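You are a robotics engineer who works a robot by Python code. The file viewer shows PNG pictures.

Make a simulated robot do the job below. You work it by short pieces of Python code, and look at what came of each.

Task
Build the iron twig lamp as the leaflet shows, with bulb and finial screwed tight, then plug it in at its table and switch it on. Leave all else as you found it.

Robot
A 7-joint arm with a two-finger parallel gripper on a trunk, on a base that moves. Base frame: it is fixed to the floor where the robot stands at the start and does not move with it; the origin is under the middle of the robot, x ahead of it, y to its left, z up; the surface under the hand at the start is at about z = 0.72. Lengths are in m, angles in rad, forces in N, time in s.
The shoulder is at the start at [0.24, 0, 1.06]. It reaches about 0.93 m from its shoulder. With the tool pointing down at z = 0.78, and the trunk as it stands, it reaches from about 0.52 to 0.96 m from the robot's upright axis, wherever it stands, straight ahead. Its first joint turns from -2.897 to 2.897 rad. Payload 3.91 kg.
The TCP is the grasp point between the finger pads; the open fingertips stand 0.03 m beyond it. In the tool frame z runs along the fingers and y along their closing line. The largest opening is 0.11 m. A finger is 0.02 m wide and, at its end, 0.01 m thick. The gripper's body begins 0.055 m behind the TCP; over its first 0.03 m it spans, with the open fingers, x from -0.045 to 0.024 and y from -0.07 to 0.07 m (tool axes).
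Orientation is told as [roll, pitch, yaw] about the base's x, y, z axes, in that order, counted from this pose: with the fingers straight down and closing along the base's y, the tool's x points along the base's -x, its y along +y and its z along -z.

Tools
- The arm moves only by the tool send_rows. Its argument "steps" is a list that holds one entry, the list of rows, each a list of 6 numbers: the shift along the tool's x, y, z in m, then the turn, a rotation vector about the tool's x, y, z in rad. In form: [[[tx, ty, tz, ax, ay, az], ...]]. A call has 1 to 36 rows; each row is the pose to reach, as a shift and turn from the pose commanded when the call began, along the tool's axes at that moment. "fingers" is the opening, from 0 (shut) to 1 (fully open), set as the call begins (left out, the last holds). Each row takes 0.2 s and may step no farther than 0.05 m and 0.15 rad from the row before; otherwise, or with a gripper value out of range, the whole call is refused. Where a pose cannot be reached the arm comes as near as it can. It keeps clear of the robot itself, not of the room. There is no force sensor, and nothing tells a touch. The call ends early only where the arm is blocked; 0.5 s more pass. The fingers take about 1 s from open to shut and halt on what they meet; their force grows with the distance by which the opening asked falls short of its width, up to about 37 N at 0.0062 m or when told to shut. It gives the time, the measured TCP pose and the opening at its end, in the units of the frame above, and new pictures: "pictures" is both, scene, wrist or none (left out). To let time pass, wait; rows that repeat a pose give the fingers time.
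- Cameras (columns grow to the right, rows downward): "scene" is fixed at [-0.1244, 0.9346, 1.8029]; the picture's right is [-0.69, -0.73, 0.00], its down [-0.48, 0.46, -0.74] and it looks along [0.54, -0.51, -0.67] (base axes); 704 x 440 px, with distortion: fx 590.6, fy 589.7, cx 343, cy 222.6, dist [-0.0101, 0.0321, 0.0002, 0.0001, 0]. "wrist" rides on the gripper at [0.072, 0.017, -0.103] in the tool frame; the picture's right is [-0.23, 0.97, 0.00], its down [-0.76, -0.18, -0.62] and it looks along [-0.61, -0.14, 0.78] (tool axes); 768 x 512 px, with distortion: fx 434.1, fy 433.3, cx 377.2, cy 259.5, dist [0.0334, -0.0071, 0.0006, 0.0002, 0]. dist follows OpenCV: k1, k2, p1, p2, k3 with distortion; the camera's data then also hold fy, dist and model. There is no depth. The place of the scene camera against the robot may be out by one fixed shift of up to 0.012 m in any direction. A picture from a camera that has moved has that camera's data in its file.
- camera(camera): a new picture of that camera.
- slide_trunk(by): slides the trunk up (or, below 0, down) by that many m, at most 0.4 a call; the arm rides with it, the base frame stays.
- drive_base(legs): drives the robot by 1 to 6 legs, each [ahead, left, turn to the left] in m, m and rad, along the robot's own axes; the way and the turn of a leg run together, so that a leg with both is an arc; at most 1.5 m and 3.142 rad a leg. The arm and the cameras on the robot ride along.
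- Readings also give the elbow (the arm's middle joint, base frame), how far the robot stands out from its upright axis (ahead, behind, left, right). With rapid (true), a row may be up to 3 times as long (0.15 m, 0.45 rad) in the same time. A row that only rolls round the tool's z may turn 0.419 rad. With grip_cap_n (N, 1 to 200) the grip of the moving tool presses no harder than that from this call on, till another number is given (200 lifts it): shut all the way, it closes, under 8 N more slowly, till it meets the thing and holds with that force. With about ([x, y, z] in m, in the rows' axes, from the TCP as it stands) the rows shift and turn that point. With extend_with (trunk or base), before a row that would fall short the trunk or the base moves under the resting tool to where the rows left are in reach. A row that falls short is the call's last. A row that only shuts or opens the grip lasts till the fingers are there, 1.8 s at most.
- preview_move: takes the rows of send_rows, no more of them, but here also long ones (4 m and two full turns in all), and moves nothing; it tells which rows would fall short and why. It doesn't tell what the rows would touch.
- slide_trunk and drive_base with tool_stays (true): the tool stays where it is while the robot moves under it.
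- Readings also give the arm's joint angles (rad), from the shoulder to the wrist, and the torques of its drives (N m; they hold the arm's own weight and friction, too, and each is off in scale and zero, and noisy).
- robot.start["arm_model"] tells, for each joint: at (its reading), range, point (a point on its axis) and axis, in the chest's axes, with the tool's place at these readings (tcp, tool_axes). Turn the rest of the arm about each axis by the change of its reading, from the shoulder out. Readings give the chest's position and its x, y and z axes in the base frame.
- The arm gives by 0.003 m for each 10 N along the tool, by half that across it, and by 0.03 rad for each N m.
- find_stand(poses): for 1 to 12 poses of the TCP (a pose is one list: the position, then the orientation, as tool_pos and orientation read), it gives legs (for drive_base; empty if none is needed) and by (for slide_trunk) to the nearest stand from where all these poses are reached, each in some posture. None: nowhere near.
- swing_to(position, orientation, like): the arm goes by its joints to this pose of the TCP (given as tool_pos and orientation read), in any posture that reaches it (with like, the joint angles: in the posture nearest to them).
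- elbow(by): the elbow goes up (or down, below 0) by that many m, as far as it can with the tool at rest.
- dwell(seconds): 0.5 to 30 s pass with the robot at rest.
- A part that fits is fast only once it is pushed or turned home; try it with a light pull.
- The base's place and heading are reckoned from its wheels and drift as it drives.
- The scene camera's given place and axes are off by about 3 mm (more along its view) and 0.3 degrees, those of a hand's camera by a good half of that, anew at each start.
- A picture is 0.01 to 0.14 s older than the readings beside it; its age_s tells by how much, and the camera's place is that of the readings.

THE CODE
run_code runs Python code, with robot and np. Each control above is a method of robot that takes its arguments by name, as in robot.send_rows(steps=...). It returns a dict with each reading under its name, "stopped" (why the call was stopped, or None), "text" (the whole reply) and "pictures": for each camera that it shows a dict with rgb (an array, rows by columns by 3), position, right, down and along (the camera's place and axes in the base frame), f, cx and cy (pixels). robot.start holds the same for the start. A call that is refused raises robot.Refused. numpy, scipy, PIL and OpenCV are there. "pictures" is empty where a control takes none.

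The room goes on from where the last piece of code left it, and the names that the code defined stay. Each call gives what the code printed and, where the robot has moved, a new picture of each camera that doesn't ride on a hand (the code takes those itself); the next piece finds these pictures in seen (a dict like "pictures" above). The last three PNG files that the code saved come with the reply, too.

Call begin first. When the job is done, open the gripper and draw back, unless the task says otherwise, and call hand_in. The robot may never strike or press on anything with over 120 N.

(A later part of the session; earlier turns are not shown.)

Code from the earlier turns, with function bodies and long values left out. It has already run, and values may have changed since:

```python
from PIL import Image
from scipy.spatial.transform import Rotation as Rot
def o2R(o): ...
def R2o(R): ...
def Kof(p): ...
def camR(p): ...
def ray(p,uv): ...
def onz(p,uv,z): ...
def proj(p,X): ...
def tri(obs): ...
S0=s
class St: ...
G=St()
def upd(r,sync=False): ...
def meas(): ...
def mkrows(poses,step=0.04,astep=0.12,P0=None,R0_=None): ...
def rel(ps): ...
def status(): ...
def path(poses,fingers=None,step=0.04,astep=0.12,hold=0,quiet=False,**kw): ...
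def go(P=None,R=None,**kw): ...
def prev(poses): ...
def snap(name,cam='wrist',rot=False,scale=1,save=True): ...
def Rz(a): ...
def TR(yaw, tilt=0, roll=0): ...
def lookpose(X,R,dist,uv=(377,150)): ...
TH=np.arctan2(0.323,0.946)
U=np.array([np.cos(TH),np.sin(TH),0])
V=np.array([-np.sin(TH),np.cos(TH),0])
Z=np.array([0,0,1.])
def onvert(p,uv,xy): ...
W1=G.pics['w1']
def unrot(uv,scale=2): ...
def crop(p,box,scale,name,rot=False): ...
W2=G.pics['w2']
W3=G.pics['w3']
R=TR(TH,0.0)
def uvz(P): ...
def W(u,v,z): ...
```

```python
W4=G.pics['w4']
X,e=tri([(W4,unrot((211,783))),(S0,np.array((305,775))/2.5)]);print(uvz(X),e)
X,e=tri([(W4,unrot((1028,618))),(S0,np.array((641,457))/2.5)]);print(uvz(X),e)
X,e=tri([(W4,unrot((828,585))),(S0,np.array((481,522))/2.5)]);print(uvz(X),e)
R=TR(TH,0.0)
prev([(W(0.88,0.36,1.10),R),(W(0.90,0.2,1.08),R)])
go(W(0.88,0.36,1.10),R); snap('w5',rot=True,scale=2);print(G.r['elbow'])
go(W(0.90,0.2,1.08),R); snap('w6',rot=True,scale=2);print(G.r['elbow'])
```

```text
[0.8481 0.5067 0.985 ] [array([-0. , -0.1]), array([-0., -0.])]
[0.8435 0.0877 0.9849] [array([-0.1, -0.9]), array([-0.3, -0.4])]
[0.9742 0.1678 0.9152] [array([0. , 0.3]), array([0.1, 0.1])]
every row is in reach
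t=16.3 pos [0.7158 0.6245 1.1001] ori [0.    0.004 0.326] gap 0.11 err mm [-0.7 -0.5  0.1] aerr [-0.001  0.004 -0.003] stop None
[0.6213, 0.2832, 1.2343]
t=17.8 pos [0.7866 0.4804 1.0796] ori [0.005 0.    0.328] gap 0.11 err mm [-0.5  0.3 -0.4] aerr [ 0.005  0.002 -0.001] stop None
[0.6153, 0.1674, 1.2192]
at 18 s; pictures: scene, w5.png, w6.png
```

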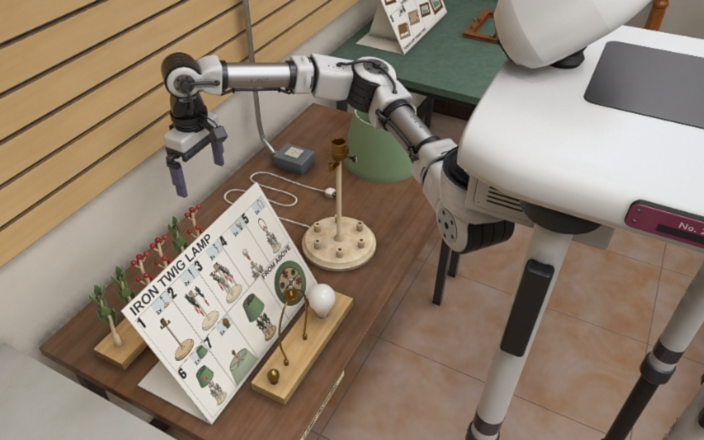

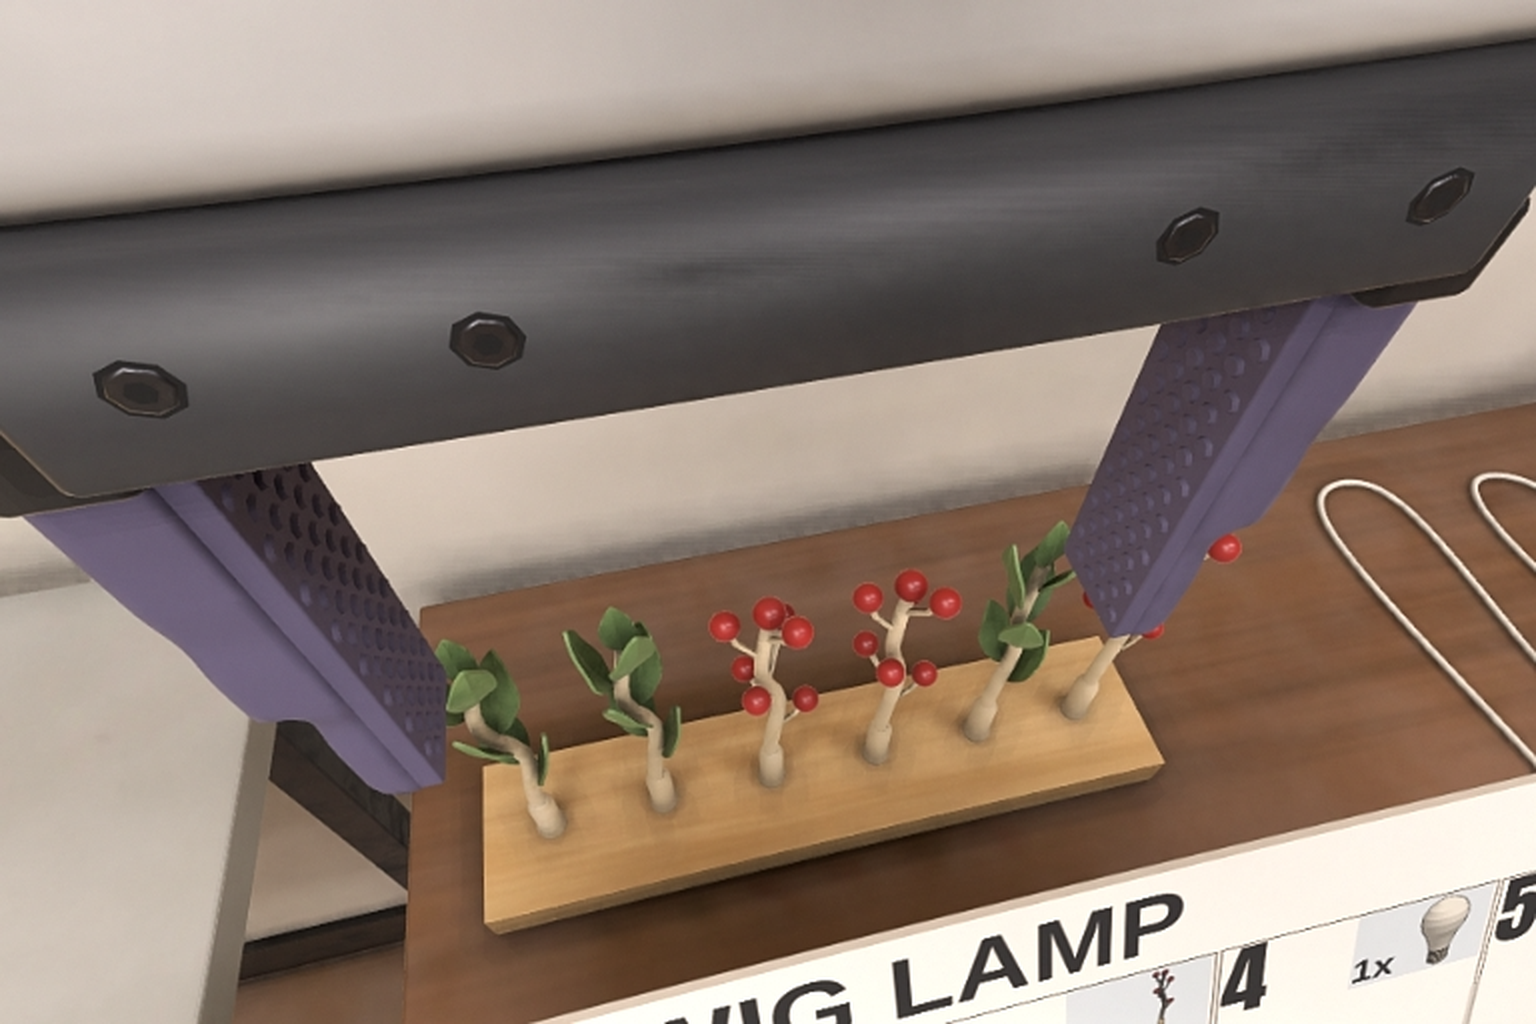

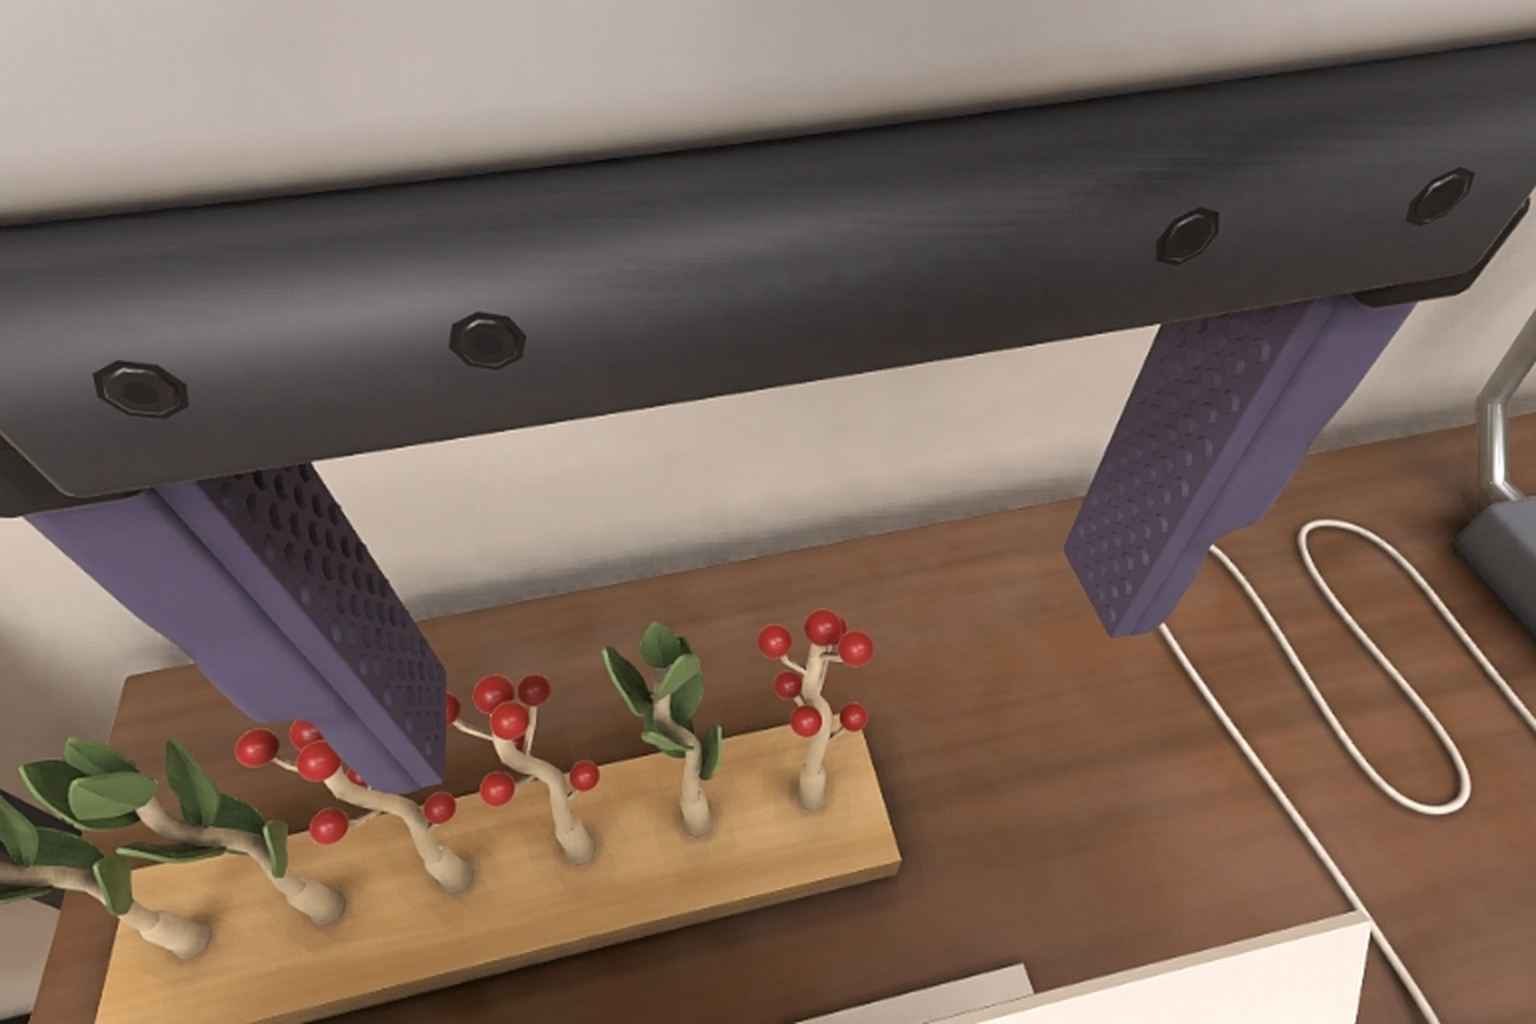

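```python
W5=G.pics['w5'];W6=G.pics['w6']
def T2(name,*obs):
    X,e=tri([(p,unrot(uv)) for p,uv in obs]); print(name,uvz(X),e); return X
T2('rack top fr',(W5,(1165,762)),(W6,(901,859)))
T2('rack top br',(W5,(1100,636)),(W6,(858,711)))
T2('table corner',(W5,(421,606)),(W6,(126,677)))
T2('t3 top',(W5,(769,613)),(W6,(309,735)))
T2('t3 left',(W5,(724,626)),(W6,(256,748)))
T2('t3 front',(W5,(798,632)),(W6,(319,761)))
T2('t3 lowfront',(W5,(756,701)),(W6,(329,826)))
T2('t3 lowright',(W5,(805,698)),(W6,(440,807)))
T2('t4 top',(W5,(911,585)),(W6,(493,694)))
T2('t4 front',(W5,(945,603)),(W6,(509,720)))
T2('t4 lowfront',(W5,(890,673)),(W6,(497,789)))
T2('t4 lowright',(W5,(924,673)),(W6,(584,775)))
for n,a,b in [(1,(552,823),(191,939)),(2,(663,799),(324,905)),(3,(772,774),(455,876)),(4,(877,752),(579,850)),(5,(977,729),(697,824)),(6,(1073,708),(811,797))]:
    T2('foot%d'%n,(W5,a),(W6,b))
crop(W5,(200,270,420,430),6,'c1',rot=True)
crop(W6,(270,290,460,430),6,'c2',rot=True)
crop(W6,(0,340,260,490),5,'c3',rot=True)
```

```text
rack top fr [0.9401 0.1321 0.7482] [array([-0.2, -0.4]), array([0.2, 0.4])]
rack top br [1.0188 0.1304 0.7475] [array([-0.3, -0.7]), array([0.3, 0.8])]
table corner [1.1508 0.5326 0.7219] [array([-0.3, -1.3]), array([0.3, 1.5])]
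t3 top [0.9811 0.3397 0.9128] [array([-0.4, -1.4]), array([0.3, 1.7])]
t3 left [0.9822 0.3576 0.9089] [array([-0.2, -0.9]), array([0.2, 1.1])]
t3 front [0.9664 0.332  0.9209] [array([-0.2, -0.8]), array([0.2, 1. ])]
t3 lowfront [0.9673 0.3489 0.8694] [array([-0.2, -0.6]), array([0.1, 0.8])]
t3 lowright [0.9822 0.3231 0.8297] [array([-0.2, -0.7]), array([0.1, 0.8])]
t4 top [0.982  0.2814 0.9118] [array([-0.2, -0.8]), array([0.2, 0.9])]
t4 front [0.966  0.2744 0.921 ] [array([-0.1, -0.5]), array([0.1, 0.6])]
t4 lowfront [0.9665 0.2909 0.8702] [array([-0.2, -0.6]), array([0.1, 0.7])]
t4 lowright [0.9812 0.2652 0.831 ] [array([-0.2, -0.6]), array([0.2, 0.7])]
foot1 [0.983  0.4562 0.7472] [array([-0.1, -0.6]), array([0.1, 0.7])]
foot2 [0.9821 0.3986 0.7491] [array([0.1, 0.2]), array([-0. , -0.3])]
foot3 [0.9811 0.3399 0.7499] [array([-0.1, -0.3]), array([0.1, 0.3])]
foot4 [0.9791 0.2819 0.7512] [array([-0.2, -0.5]), array([0.1, 0.6])]
foot5 [0.9783 0.2248 0.7521] [array([-0.4, -1. ]), array([0.3, 1.1])]
foot6 [0.9791 0.1668 0.7491] [array([-0.4, -0.8]), array([0.3, 1. ])]
at 18 s; pictures: c1.png, c2.png, c3.png
```

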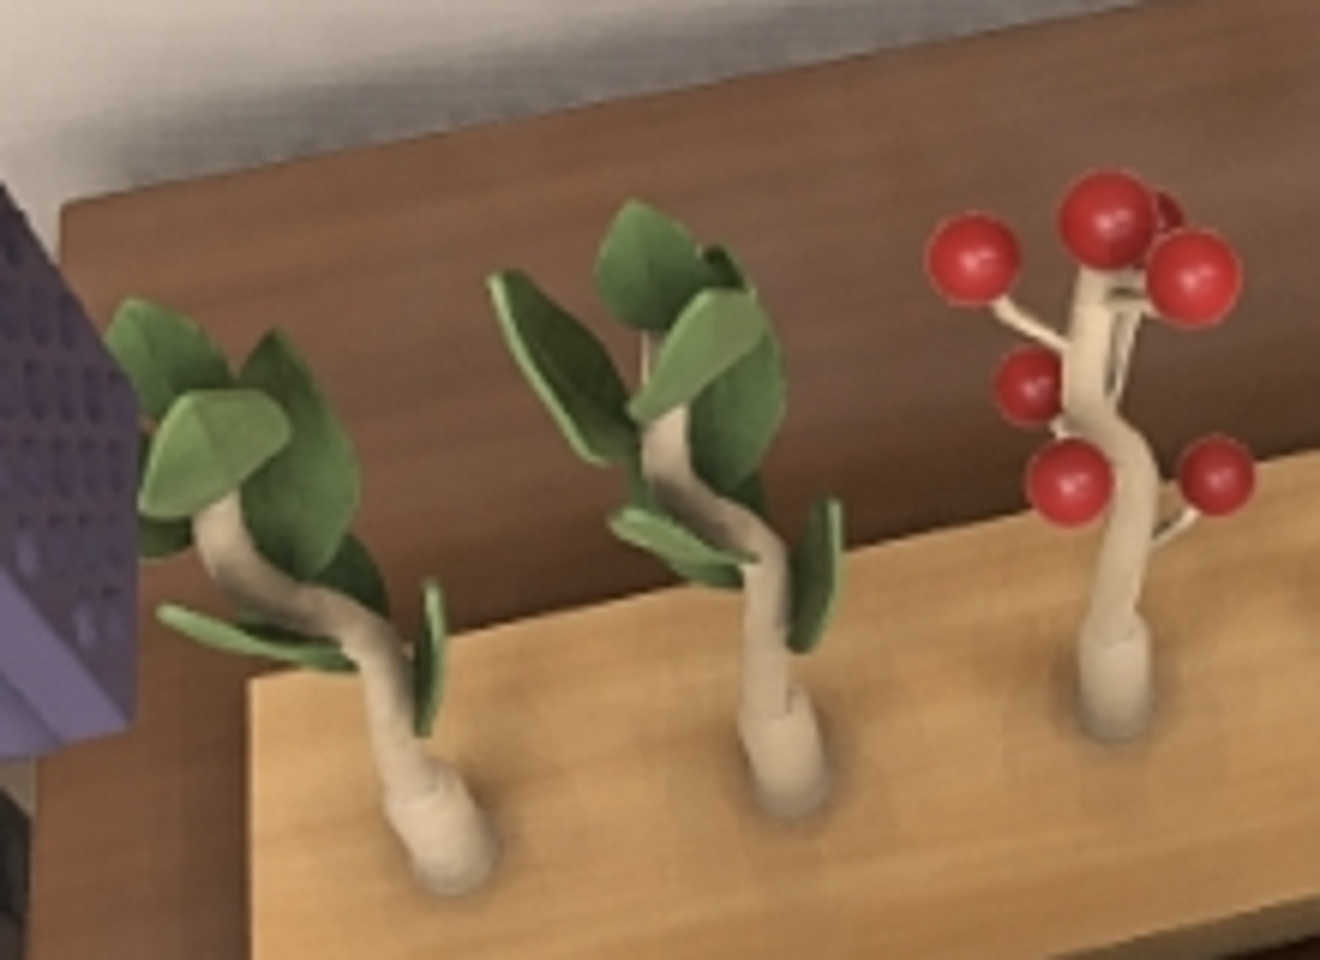

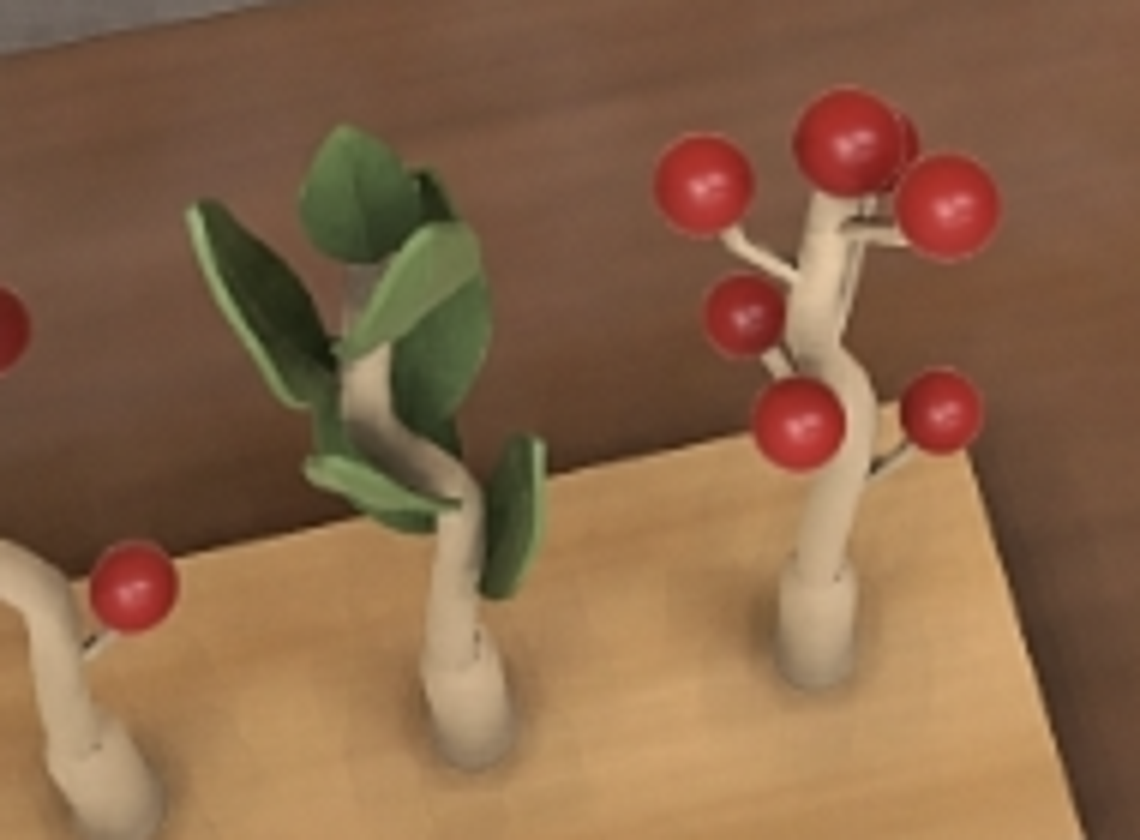

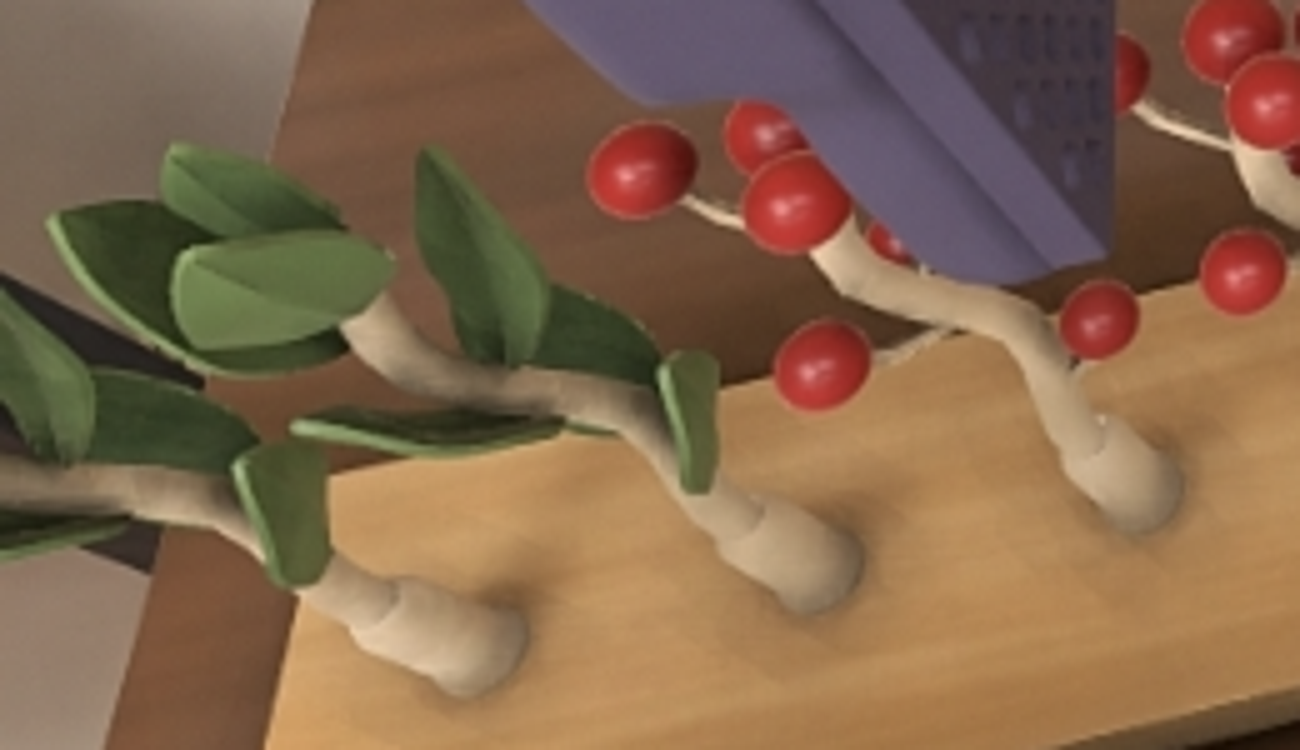

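```python
LC=W(0.713,-0.061,0)
def around(a,d,z,tilt=0):
    R=TR(TH+a,tilt); h=np.array([np.cos(TH+a),np.sin(TH+a),0])
    return LC-h*d+Z*z,R
def jt(): 
    print('q',np.array(G.r['joint angles']),'elbow uvz',uvz(np.array(G.r['elbow'])),'roll room',G.r.get("joints allow a turn about the tool's z of"))
path([(W(0.85,0.15,1.15),TR(TH)),around(0,0.10,1.15)]); jt()
snap('a0',rot=True,scale=2)
path([around(0,0.13,1.10),around(0,0.13,0.97)]); jt()
snap('a1',rot=True,scale=2)
path([around(0.5,0.13,0.97),around(1.0,0.13,0.95)]); jt()
snap('a2',rot=True,scale=2)
```

```text
t=20.5 pos [0.6    0.1415 1.149 ] ori [ 0.005 -0.002  0.328] gap 0.11 err mm [ 0.2  1.2 -1. ] aerr [ 0.005 -0.    -0.001] stop None
q [ 1.805  1.805 -1.065  2.133 -1.084  1.847 -2.677] elbow uvz [ 0.2915 -0.1847  1.2402] roll room [0.698, -0.349]
t=22.2 pos [0.5703 0.1322 0.968 ] ori [0.001 0.    0.326] gap 0.11 err mm [-1.1  1.5 -2. ] aerr [ 0.001  0.    -0.003] stop None
q [ 1.948  1.632 -1.487  2.402 -1.466  1.581 -2.679] elbow uvz [ 0.2451 -0.1895  1.1691] roll room [4.189, -0.349]
t=23.2 pos [0.5867 0.1041 0.9696] ori [ 0.003 -0.004  0.58 ] gap 0.11 err mm [-76.6  57.7  19.6] aerr [ 0.005  0.    -0.749] stop None
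q [ 1.923  1.419 -1.381  2.311 -1.55   1.812 -3.009] elbow uvz [ 0.2555 -0.185   1.0893] roll room [5.934, 0.0]
at 23 s; pictures: scene, a0.png, a1.png, a2.png
```

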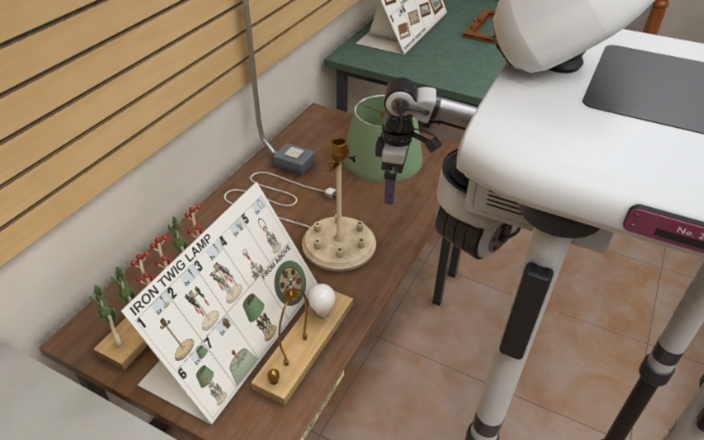

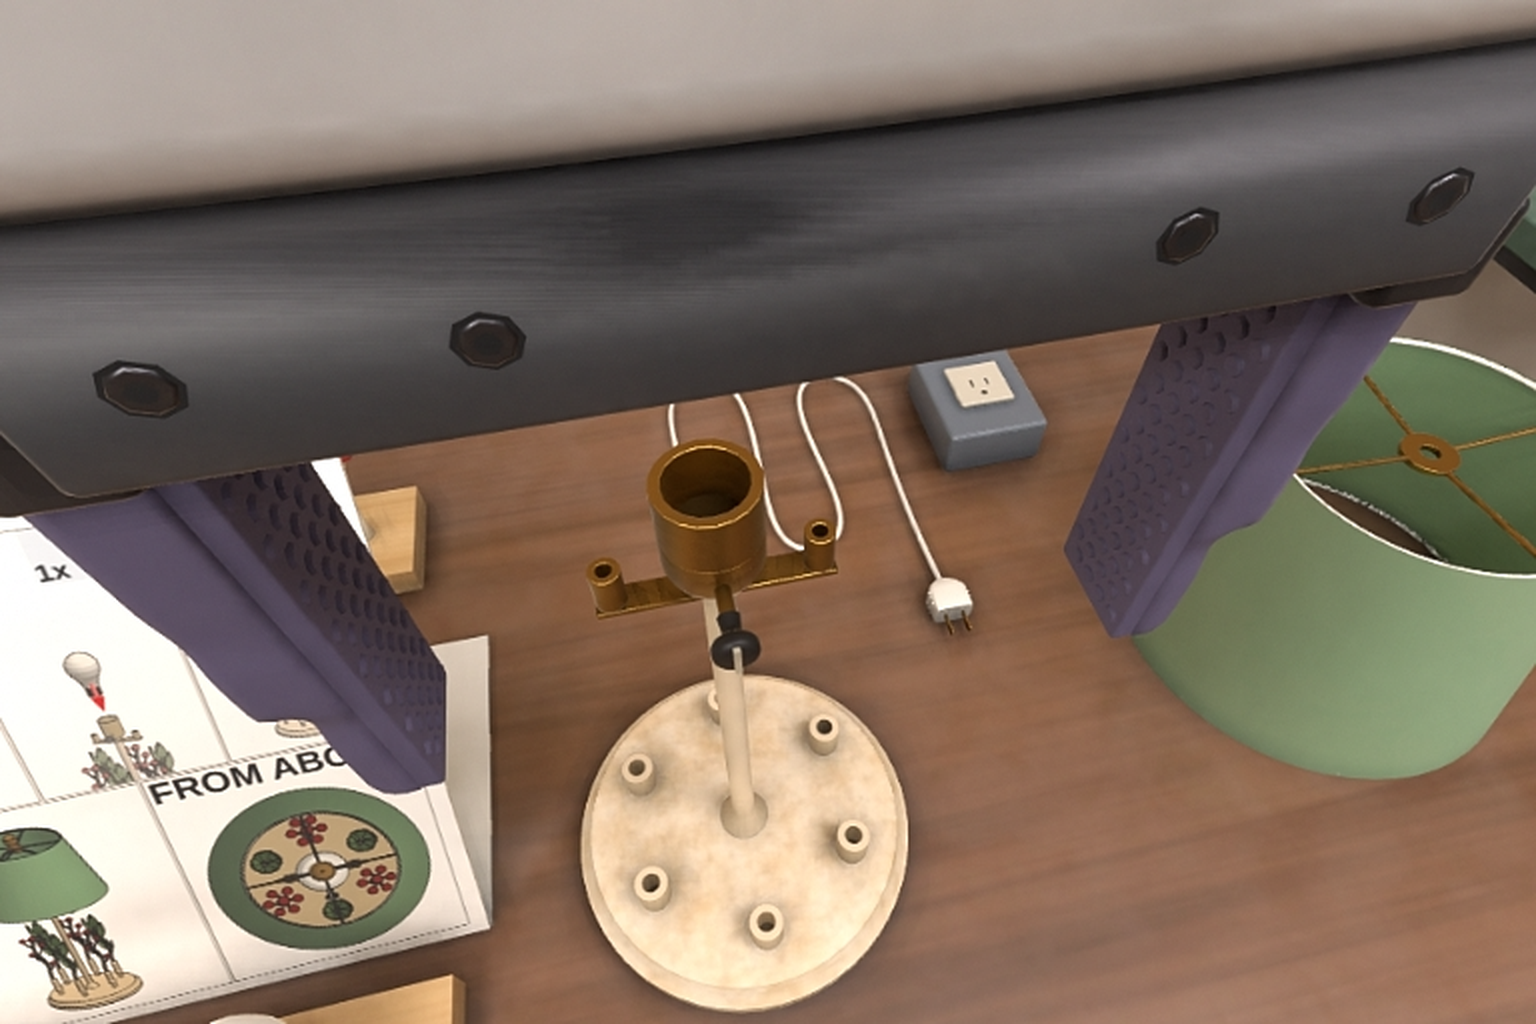

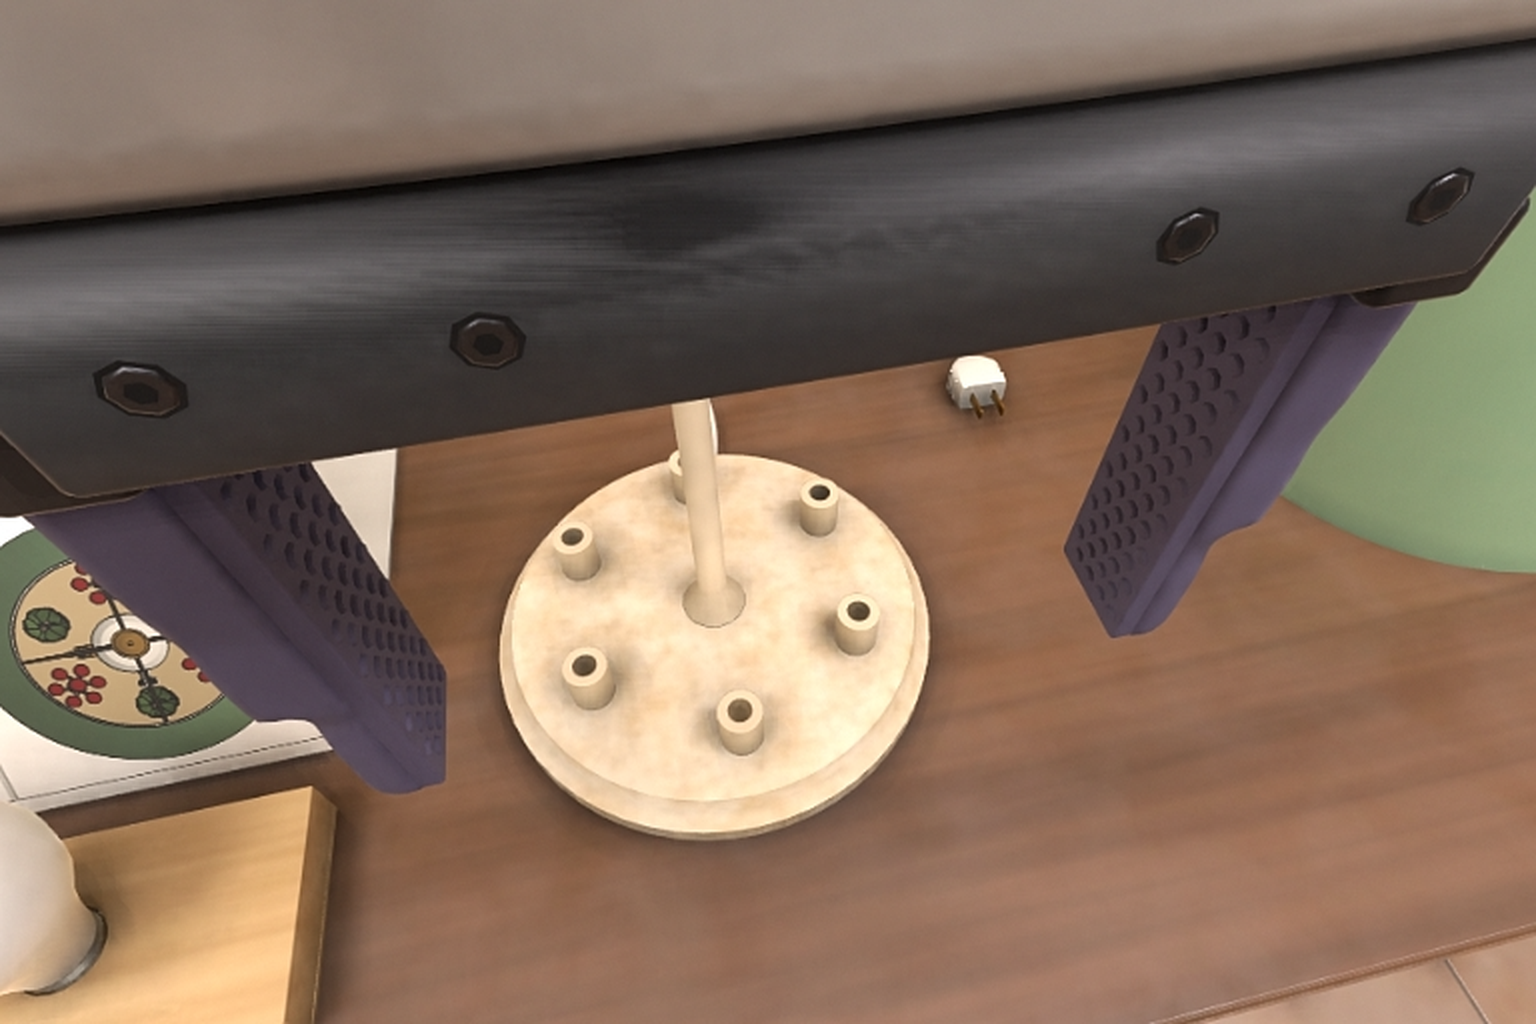

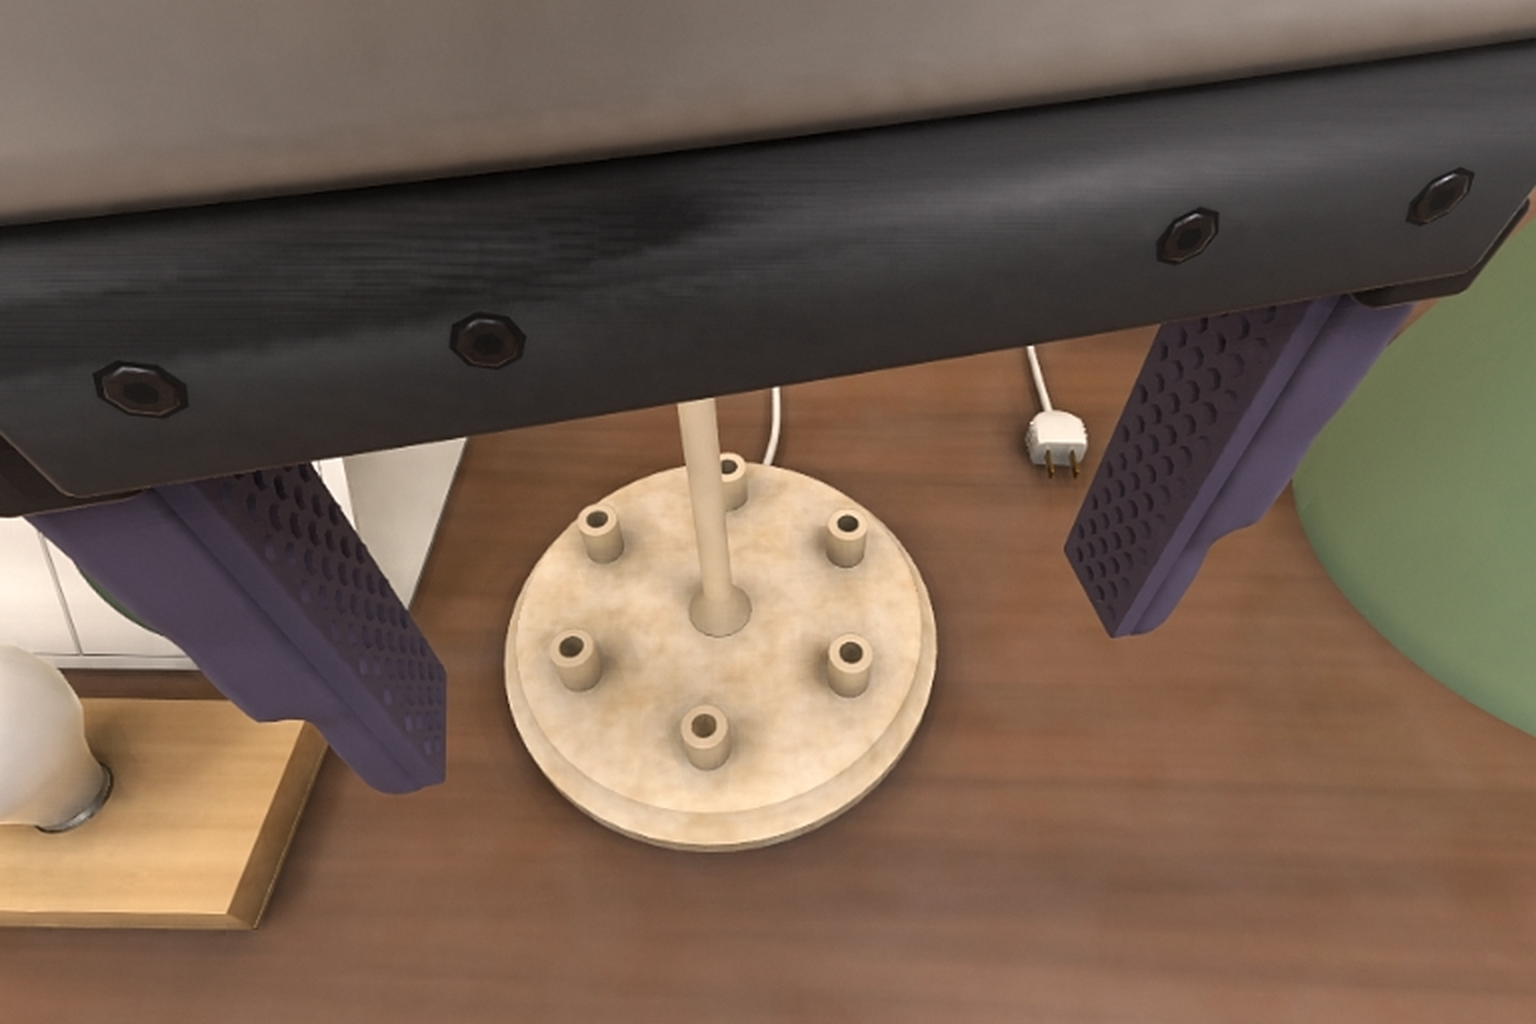

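```python
print(G.r['text']); print(G.r.keys())
G.P,G.R=meas()
r=robot.preview_move(steps=[[[0,0,0,0,0,0]]]); print(r)
upd(robot.send_rows(steps=[[[0,0,0,0,0,0]]])); status()
```

```text
time: 23.2
tool_pos: [0.5867, 0.1041, 0.9696]
orientation: [0.003, -0.004, 0.58]
finger_gap: 0.11
joint angles: [1.923, 1.419, -1.381, 2.311, -1.55, 1.812, -3.009]
joint torques: [-0.37, 15.91, 9.28, 0.19, 0.01, 0.0, 0.03]
elbow: [0.3016, -0.0925, 1.0893]
out of reach, approached as far as the arm can: row 3 (row 3: joint 7 at its end (1 is at the shoulder); short by 0.007 m and 0.052 rad)
joints allow a turn about the tool's z of: [5.934, 0.0]
trunk travel left (down, up): [-0.655, 0.028]
robot x, y, heading: [0.0466, 0.1829, 0.334]
stands out: [0.534, 0.34, 0.34, 0.41]
chest position: [0.1781, 0.2285, 1.1362]
chest axes: [[0.945, 0.327, 0.0003], [-0.327, 0.945, -0.0003], [-0.0004, 0.0001, 1.0]]
dict_keys(['stopped', 'text', 'time', 'tool_pos', 'orientation', 'finger_gap', 'joint angles', 'joint torques', 'elbow', 'out of reach, approached as far as the arm can', "joints allow a turn about the tool's z of", 'trunk travel left (down, up)', 'robot x, y, heading', 'stands out', 'chest position', 'chest axes', 'pictures'])
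{'stopped': None, 'text': 'every row is in reach', 'every row is in reach': '', 'pictures': {}}
t=23.5 pos [0.587  0.1042 0.9692] ori [0.003 0.    0.576] gap 0.11 err mm [ 0.3  0.1 -0.4] aerr [-0.002  0.003 -0.004] stop None
at 24 s; pictures: scene
```

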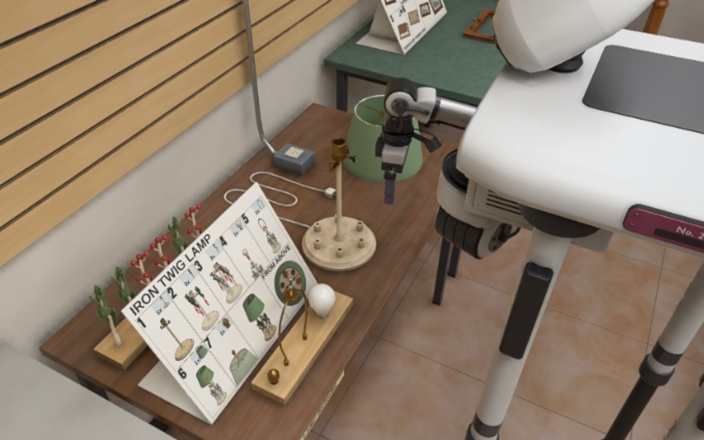

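```python
class Short(Exception): pass
def upd(r,sync=False):
    G.r=r
    G.short=any(k.startswith('out of reach') for k in r)
    if sync or r.get('stopped') or G.short:
        G.P=np.array(r['tool_pos']); G.R=o2R(r['orientation'])
    return r
def path(poses,fingers=None,step=0.04,astep=0.12,hold=0,quiet=False,check=True,**kw):
    ps=mkrows(poses,step,astep); ps+= [ps[-1]]*hold
    while ps:
        n=0
        while n<min(36,len(ps)) and np.linalg.norm(Rot.from_matrix(G.R.T@ps[n][1]).as_rotvec())<2.9: n+=1
        ch,ps=ps[:n],ps[n:]
        a=dict(steps=[rel(ch)],**kw)
        if check:
            t=robot.preview_move(steps=a['steps'])['text']
            if not t.startswith('every row'): raise Short('preview: '+t)
        if fingers is not None: a['fingers']=float(fingers)
        r=robot.send_rows(**a)
        G.P,G.R=ch[-1][0].copy(),ch[-1][1].copy()
        upd(r)
        if r['stopped'] or G.short: raise Short(r['text'])
    if not quiet: status()
    return r
def avgpose(n=6):
    Ps=[];rv=[]
    for i in range(n):
        upd(robot.send_rows(steps=[[[0,0,0,0,0,0]]])); P,R=meas(); Ps.append(P); rv.append(Rot.from_matrix(R@G.R.T).as_rotvec())
    G.sd=(np.std(Ps,0),np.std(rv,0))
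    return np.mean(Ps,0),Rot.from_rotvec(np.mean(rv,0)).as_matrix()@G.R
def snapa(name,n=6,**kw):
    a=avgpose(n); p=snap(name,**kw); p['avg']=a; p['cmd']=(G.P.copy(),G.R.copy()); return p
path([around(0,0.13,1.0),around(0,0.12,1.12),around(-0.8,0.12,1.12)]); jt()
p=snapa('a3',n=10,rot=True,scale=2); print(G.sd,p['avg'][0]-G.P,Rot.from_matrix(p['avg'][1]@G.R.T).as_rotvec())
path([around(-1.6,0.10,1.12)]); jt()
p=snapa('a4',rot=True,scale=2); print(G.sd,p['avg'][0]-G.P,Rot.from_matrix(p['avg'][1]@G.R.T).as_rotvec())
path([around(-2.6,0.10,1.12)]); jt()
p=snapa('a5',rot=True,scale=2); print(G.sd,p['avg'][0]-G.P,Rot.from_matrix(p['avg'][1]@G.R.T).as_rotvec())
```

```text
t=26.8 pos [0.5896 0.2292 1.1188] ori [-0.009  0.    -0.478] gap 0.11 err mm [ 2.1  2.1 -1.2] aerr [-0.008  0.004 -0.007] stop None
q [ 1.688  1.934 -1.134  2.26  -1.016  1.658 -1.655] elbow uvz [ 0.3377 -0.1745  1.2772] roll room [0.0, -1.396]
(array([0., 0., 0.]), array([0., 0., 0.])) [ 0.0019  0.0017 -0.0012] [-0.0053  0.0027 -0.004 ]
t=31.7 pos [0.667  0.2702 1.1179] ori [-0.006 -0.005 -1.278] gap 0.11 err mm [ 2.1  2.  -2.1] aerr [-0.007  0.004 -0.007] stop None
q [ 1.428  1.958 -1.269  2.035 -1.091  1.655 -0.846] elbow uvz [ 0.4243 -0.1625  1.2809] roll room [0.175, -2.269]
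(array([0., 0., 0.]), array([0.    , 0.    , 0.0007])) [ 0.0019  0.0022 -0.002 ] [-0.0065  0.0043 -0.0054]
t=35.8 pos [0.762  0.2509 1.1173] ori [-0.001 -0.008 -2.27 ] gap 0.11 err mm [ 3.1  1.8 -2.7] aerr [-0.005  0.006  0.001] stop None
q [ 1.278  1.957 -1.412  1.714 -1.162  1.67  -0.051] elbow uvz [ 0.4739 -0.1489  1.2768] roll room [0.873, -2.967]
(array([0., 0., 0.]), array([0.    , 0.    , 0.0009])) [ 0.0031  0.0018 -0.0028] [-0.0055  0.0059  0.0023]
at 38 s; pictures: scene, a3.png, a4.png, a5.png
```

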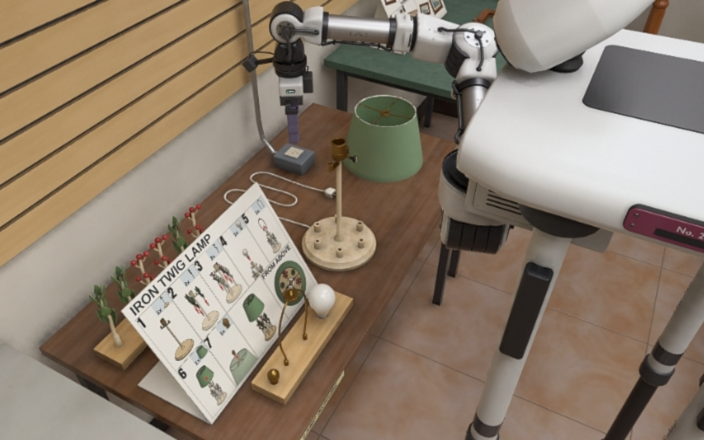

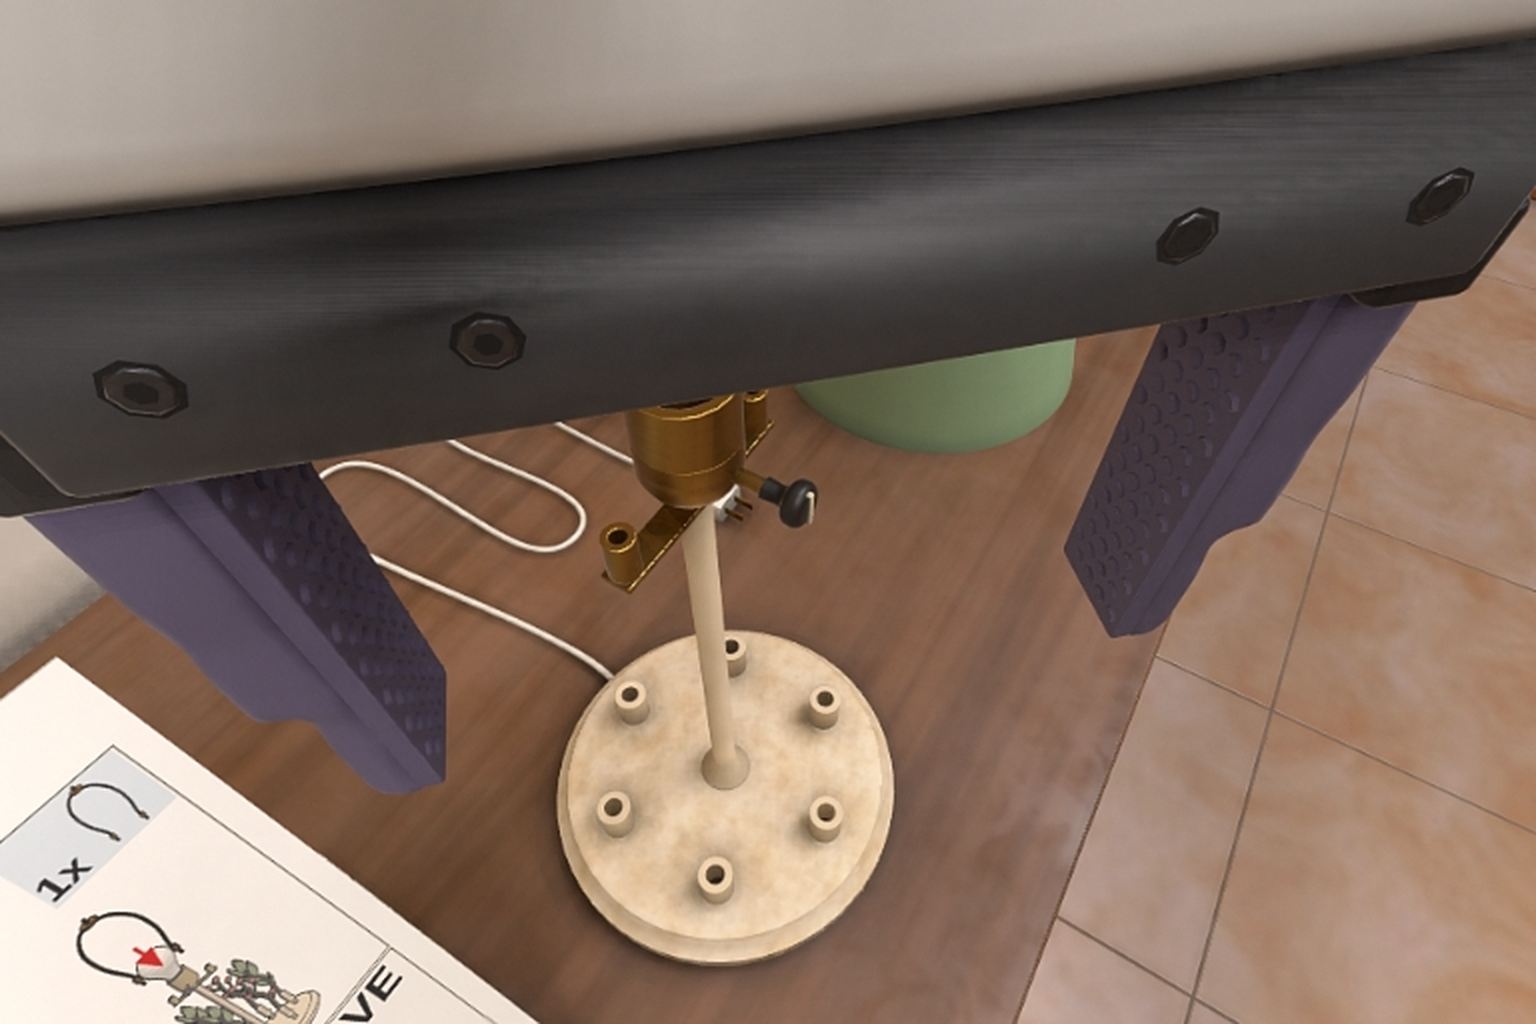

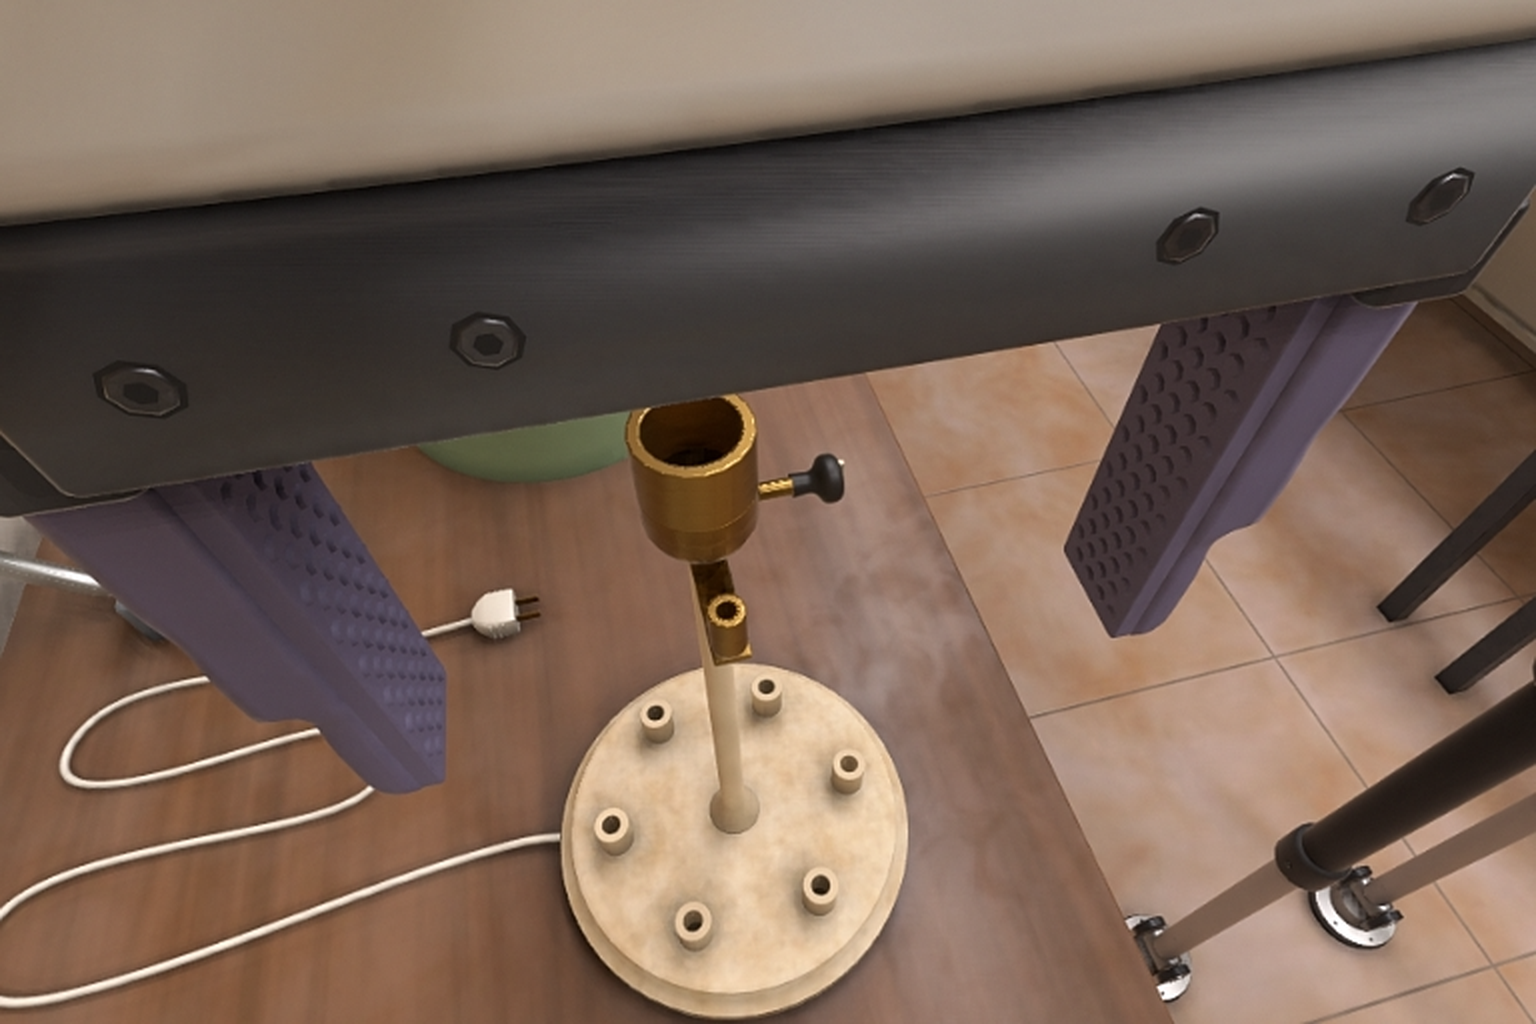

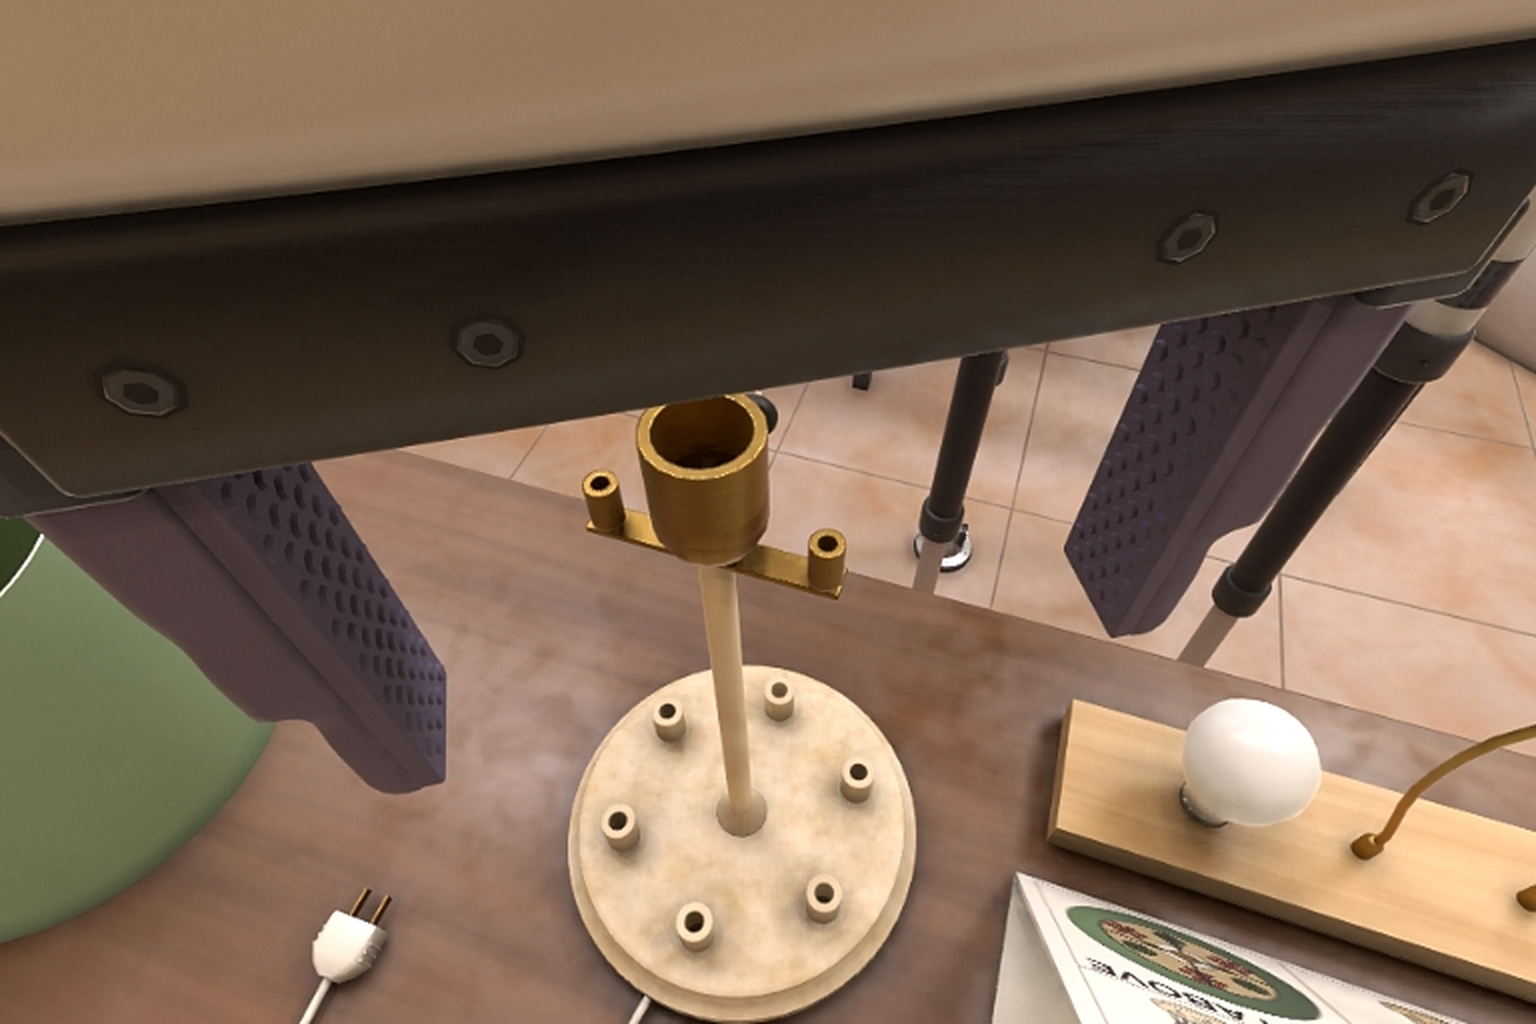

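```python
path([around(-3.5,0.085,1.12)]); jt()
p=snap('a6',rot=True,scale=2)
path([around(-4.4,0.085,1.12)]); jt()
p=snap('a7',rot=True,scale=2)
path([around(-4.2,0.15,1.12),around(-4.0,0.15,0.98)]); jt()
p=snap('a8',rot=True,scale=2)
```

```text
t=39.5 pos [0.7833 0.1715 1.1181] ori [ 0.003 -0.003  3.104] gap 0.11 err mm [ 3.9  1.3 -1.9] aerr [-0.003  0.003 -0.008] stop None
q [ 1.37   1.976 -1.47   1.604 -1.162  1.655  0.642] elbow uvz [ 0.4419 -0.1563  1.2794] roll room [0.349, -3.665]
t=41.6 pos [0.7483 0.1066 1.1203] ori [ 0.004 -0.002  2.209] gap 0.11 err mm [3.  2.  0.3] aerr [-0.001  0.004 -0.003] stop None
q [ 1.546  1.95  -1.417  1.669 -1.175  1.681  1.442] elbow uvz [ 0.3882 -0.1748  1.2728] roll room [0.175, -4.538]
t=43.4 pos [0.8269 0.0975 0.9792] ori [ 0.011 -0.004  2.612] gap 0.11 err mm [ 3.   0.6 -0.8] aerr [-0.007  0.009 -0.   ] stop None
q [ 1.36   1.735 -1.623  1.477 -1.405  1.545  0.972] elbow uvz [ 0.4509 -0.1806  1.1912] roll room [2.094, -3.84]
at 43 s; pictures: scene, a6.png, a7.png, a8.png
```

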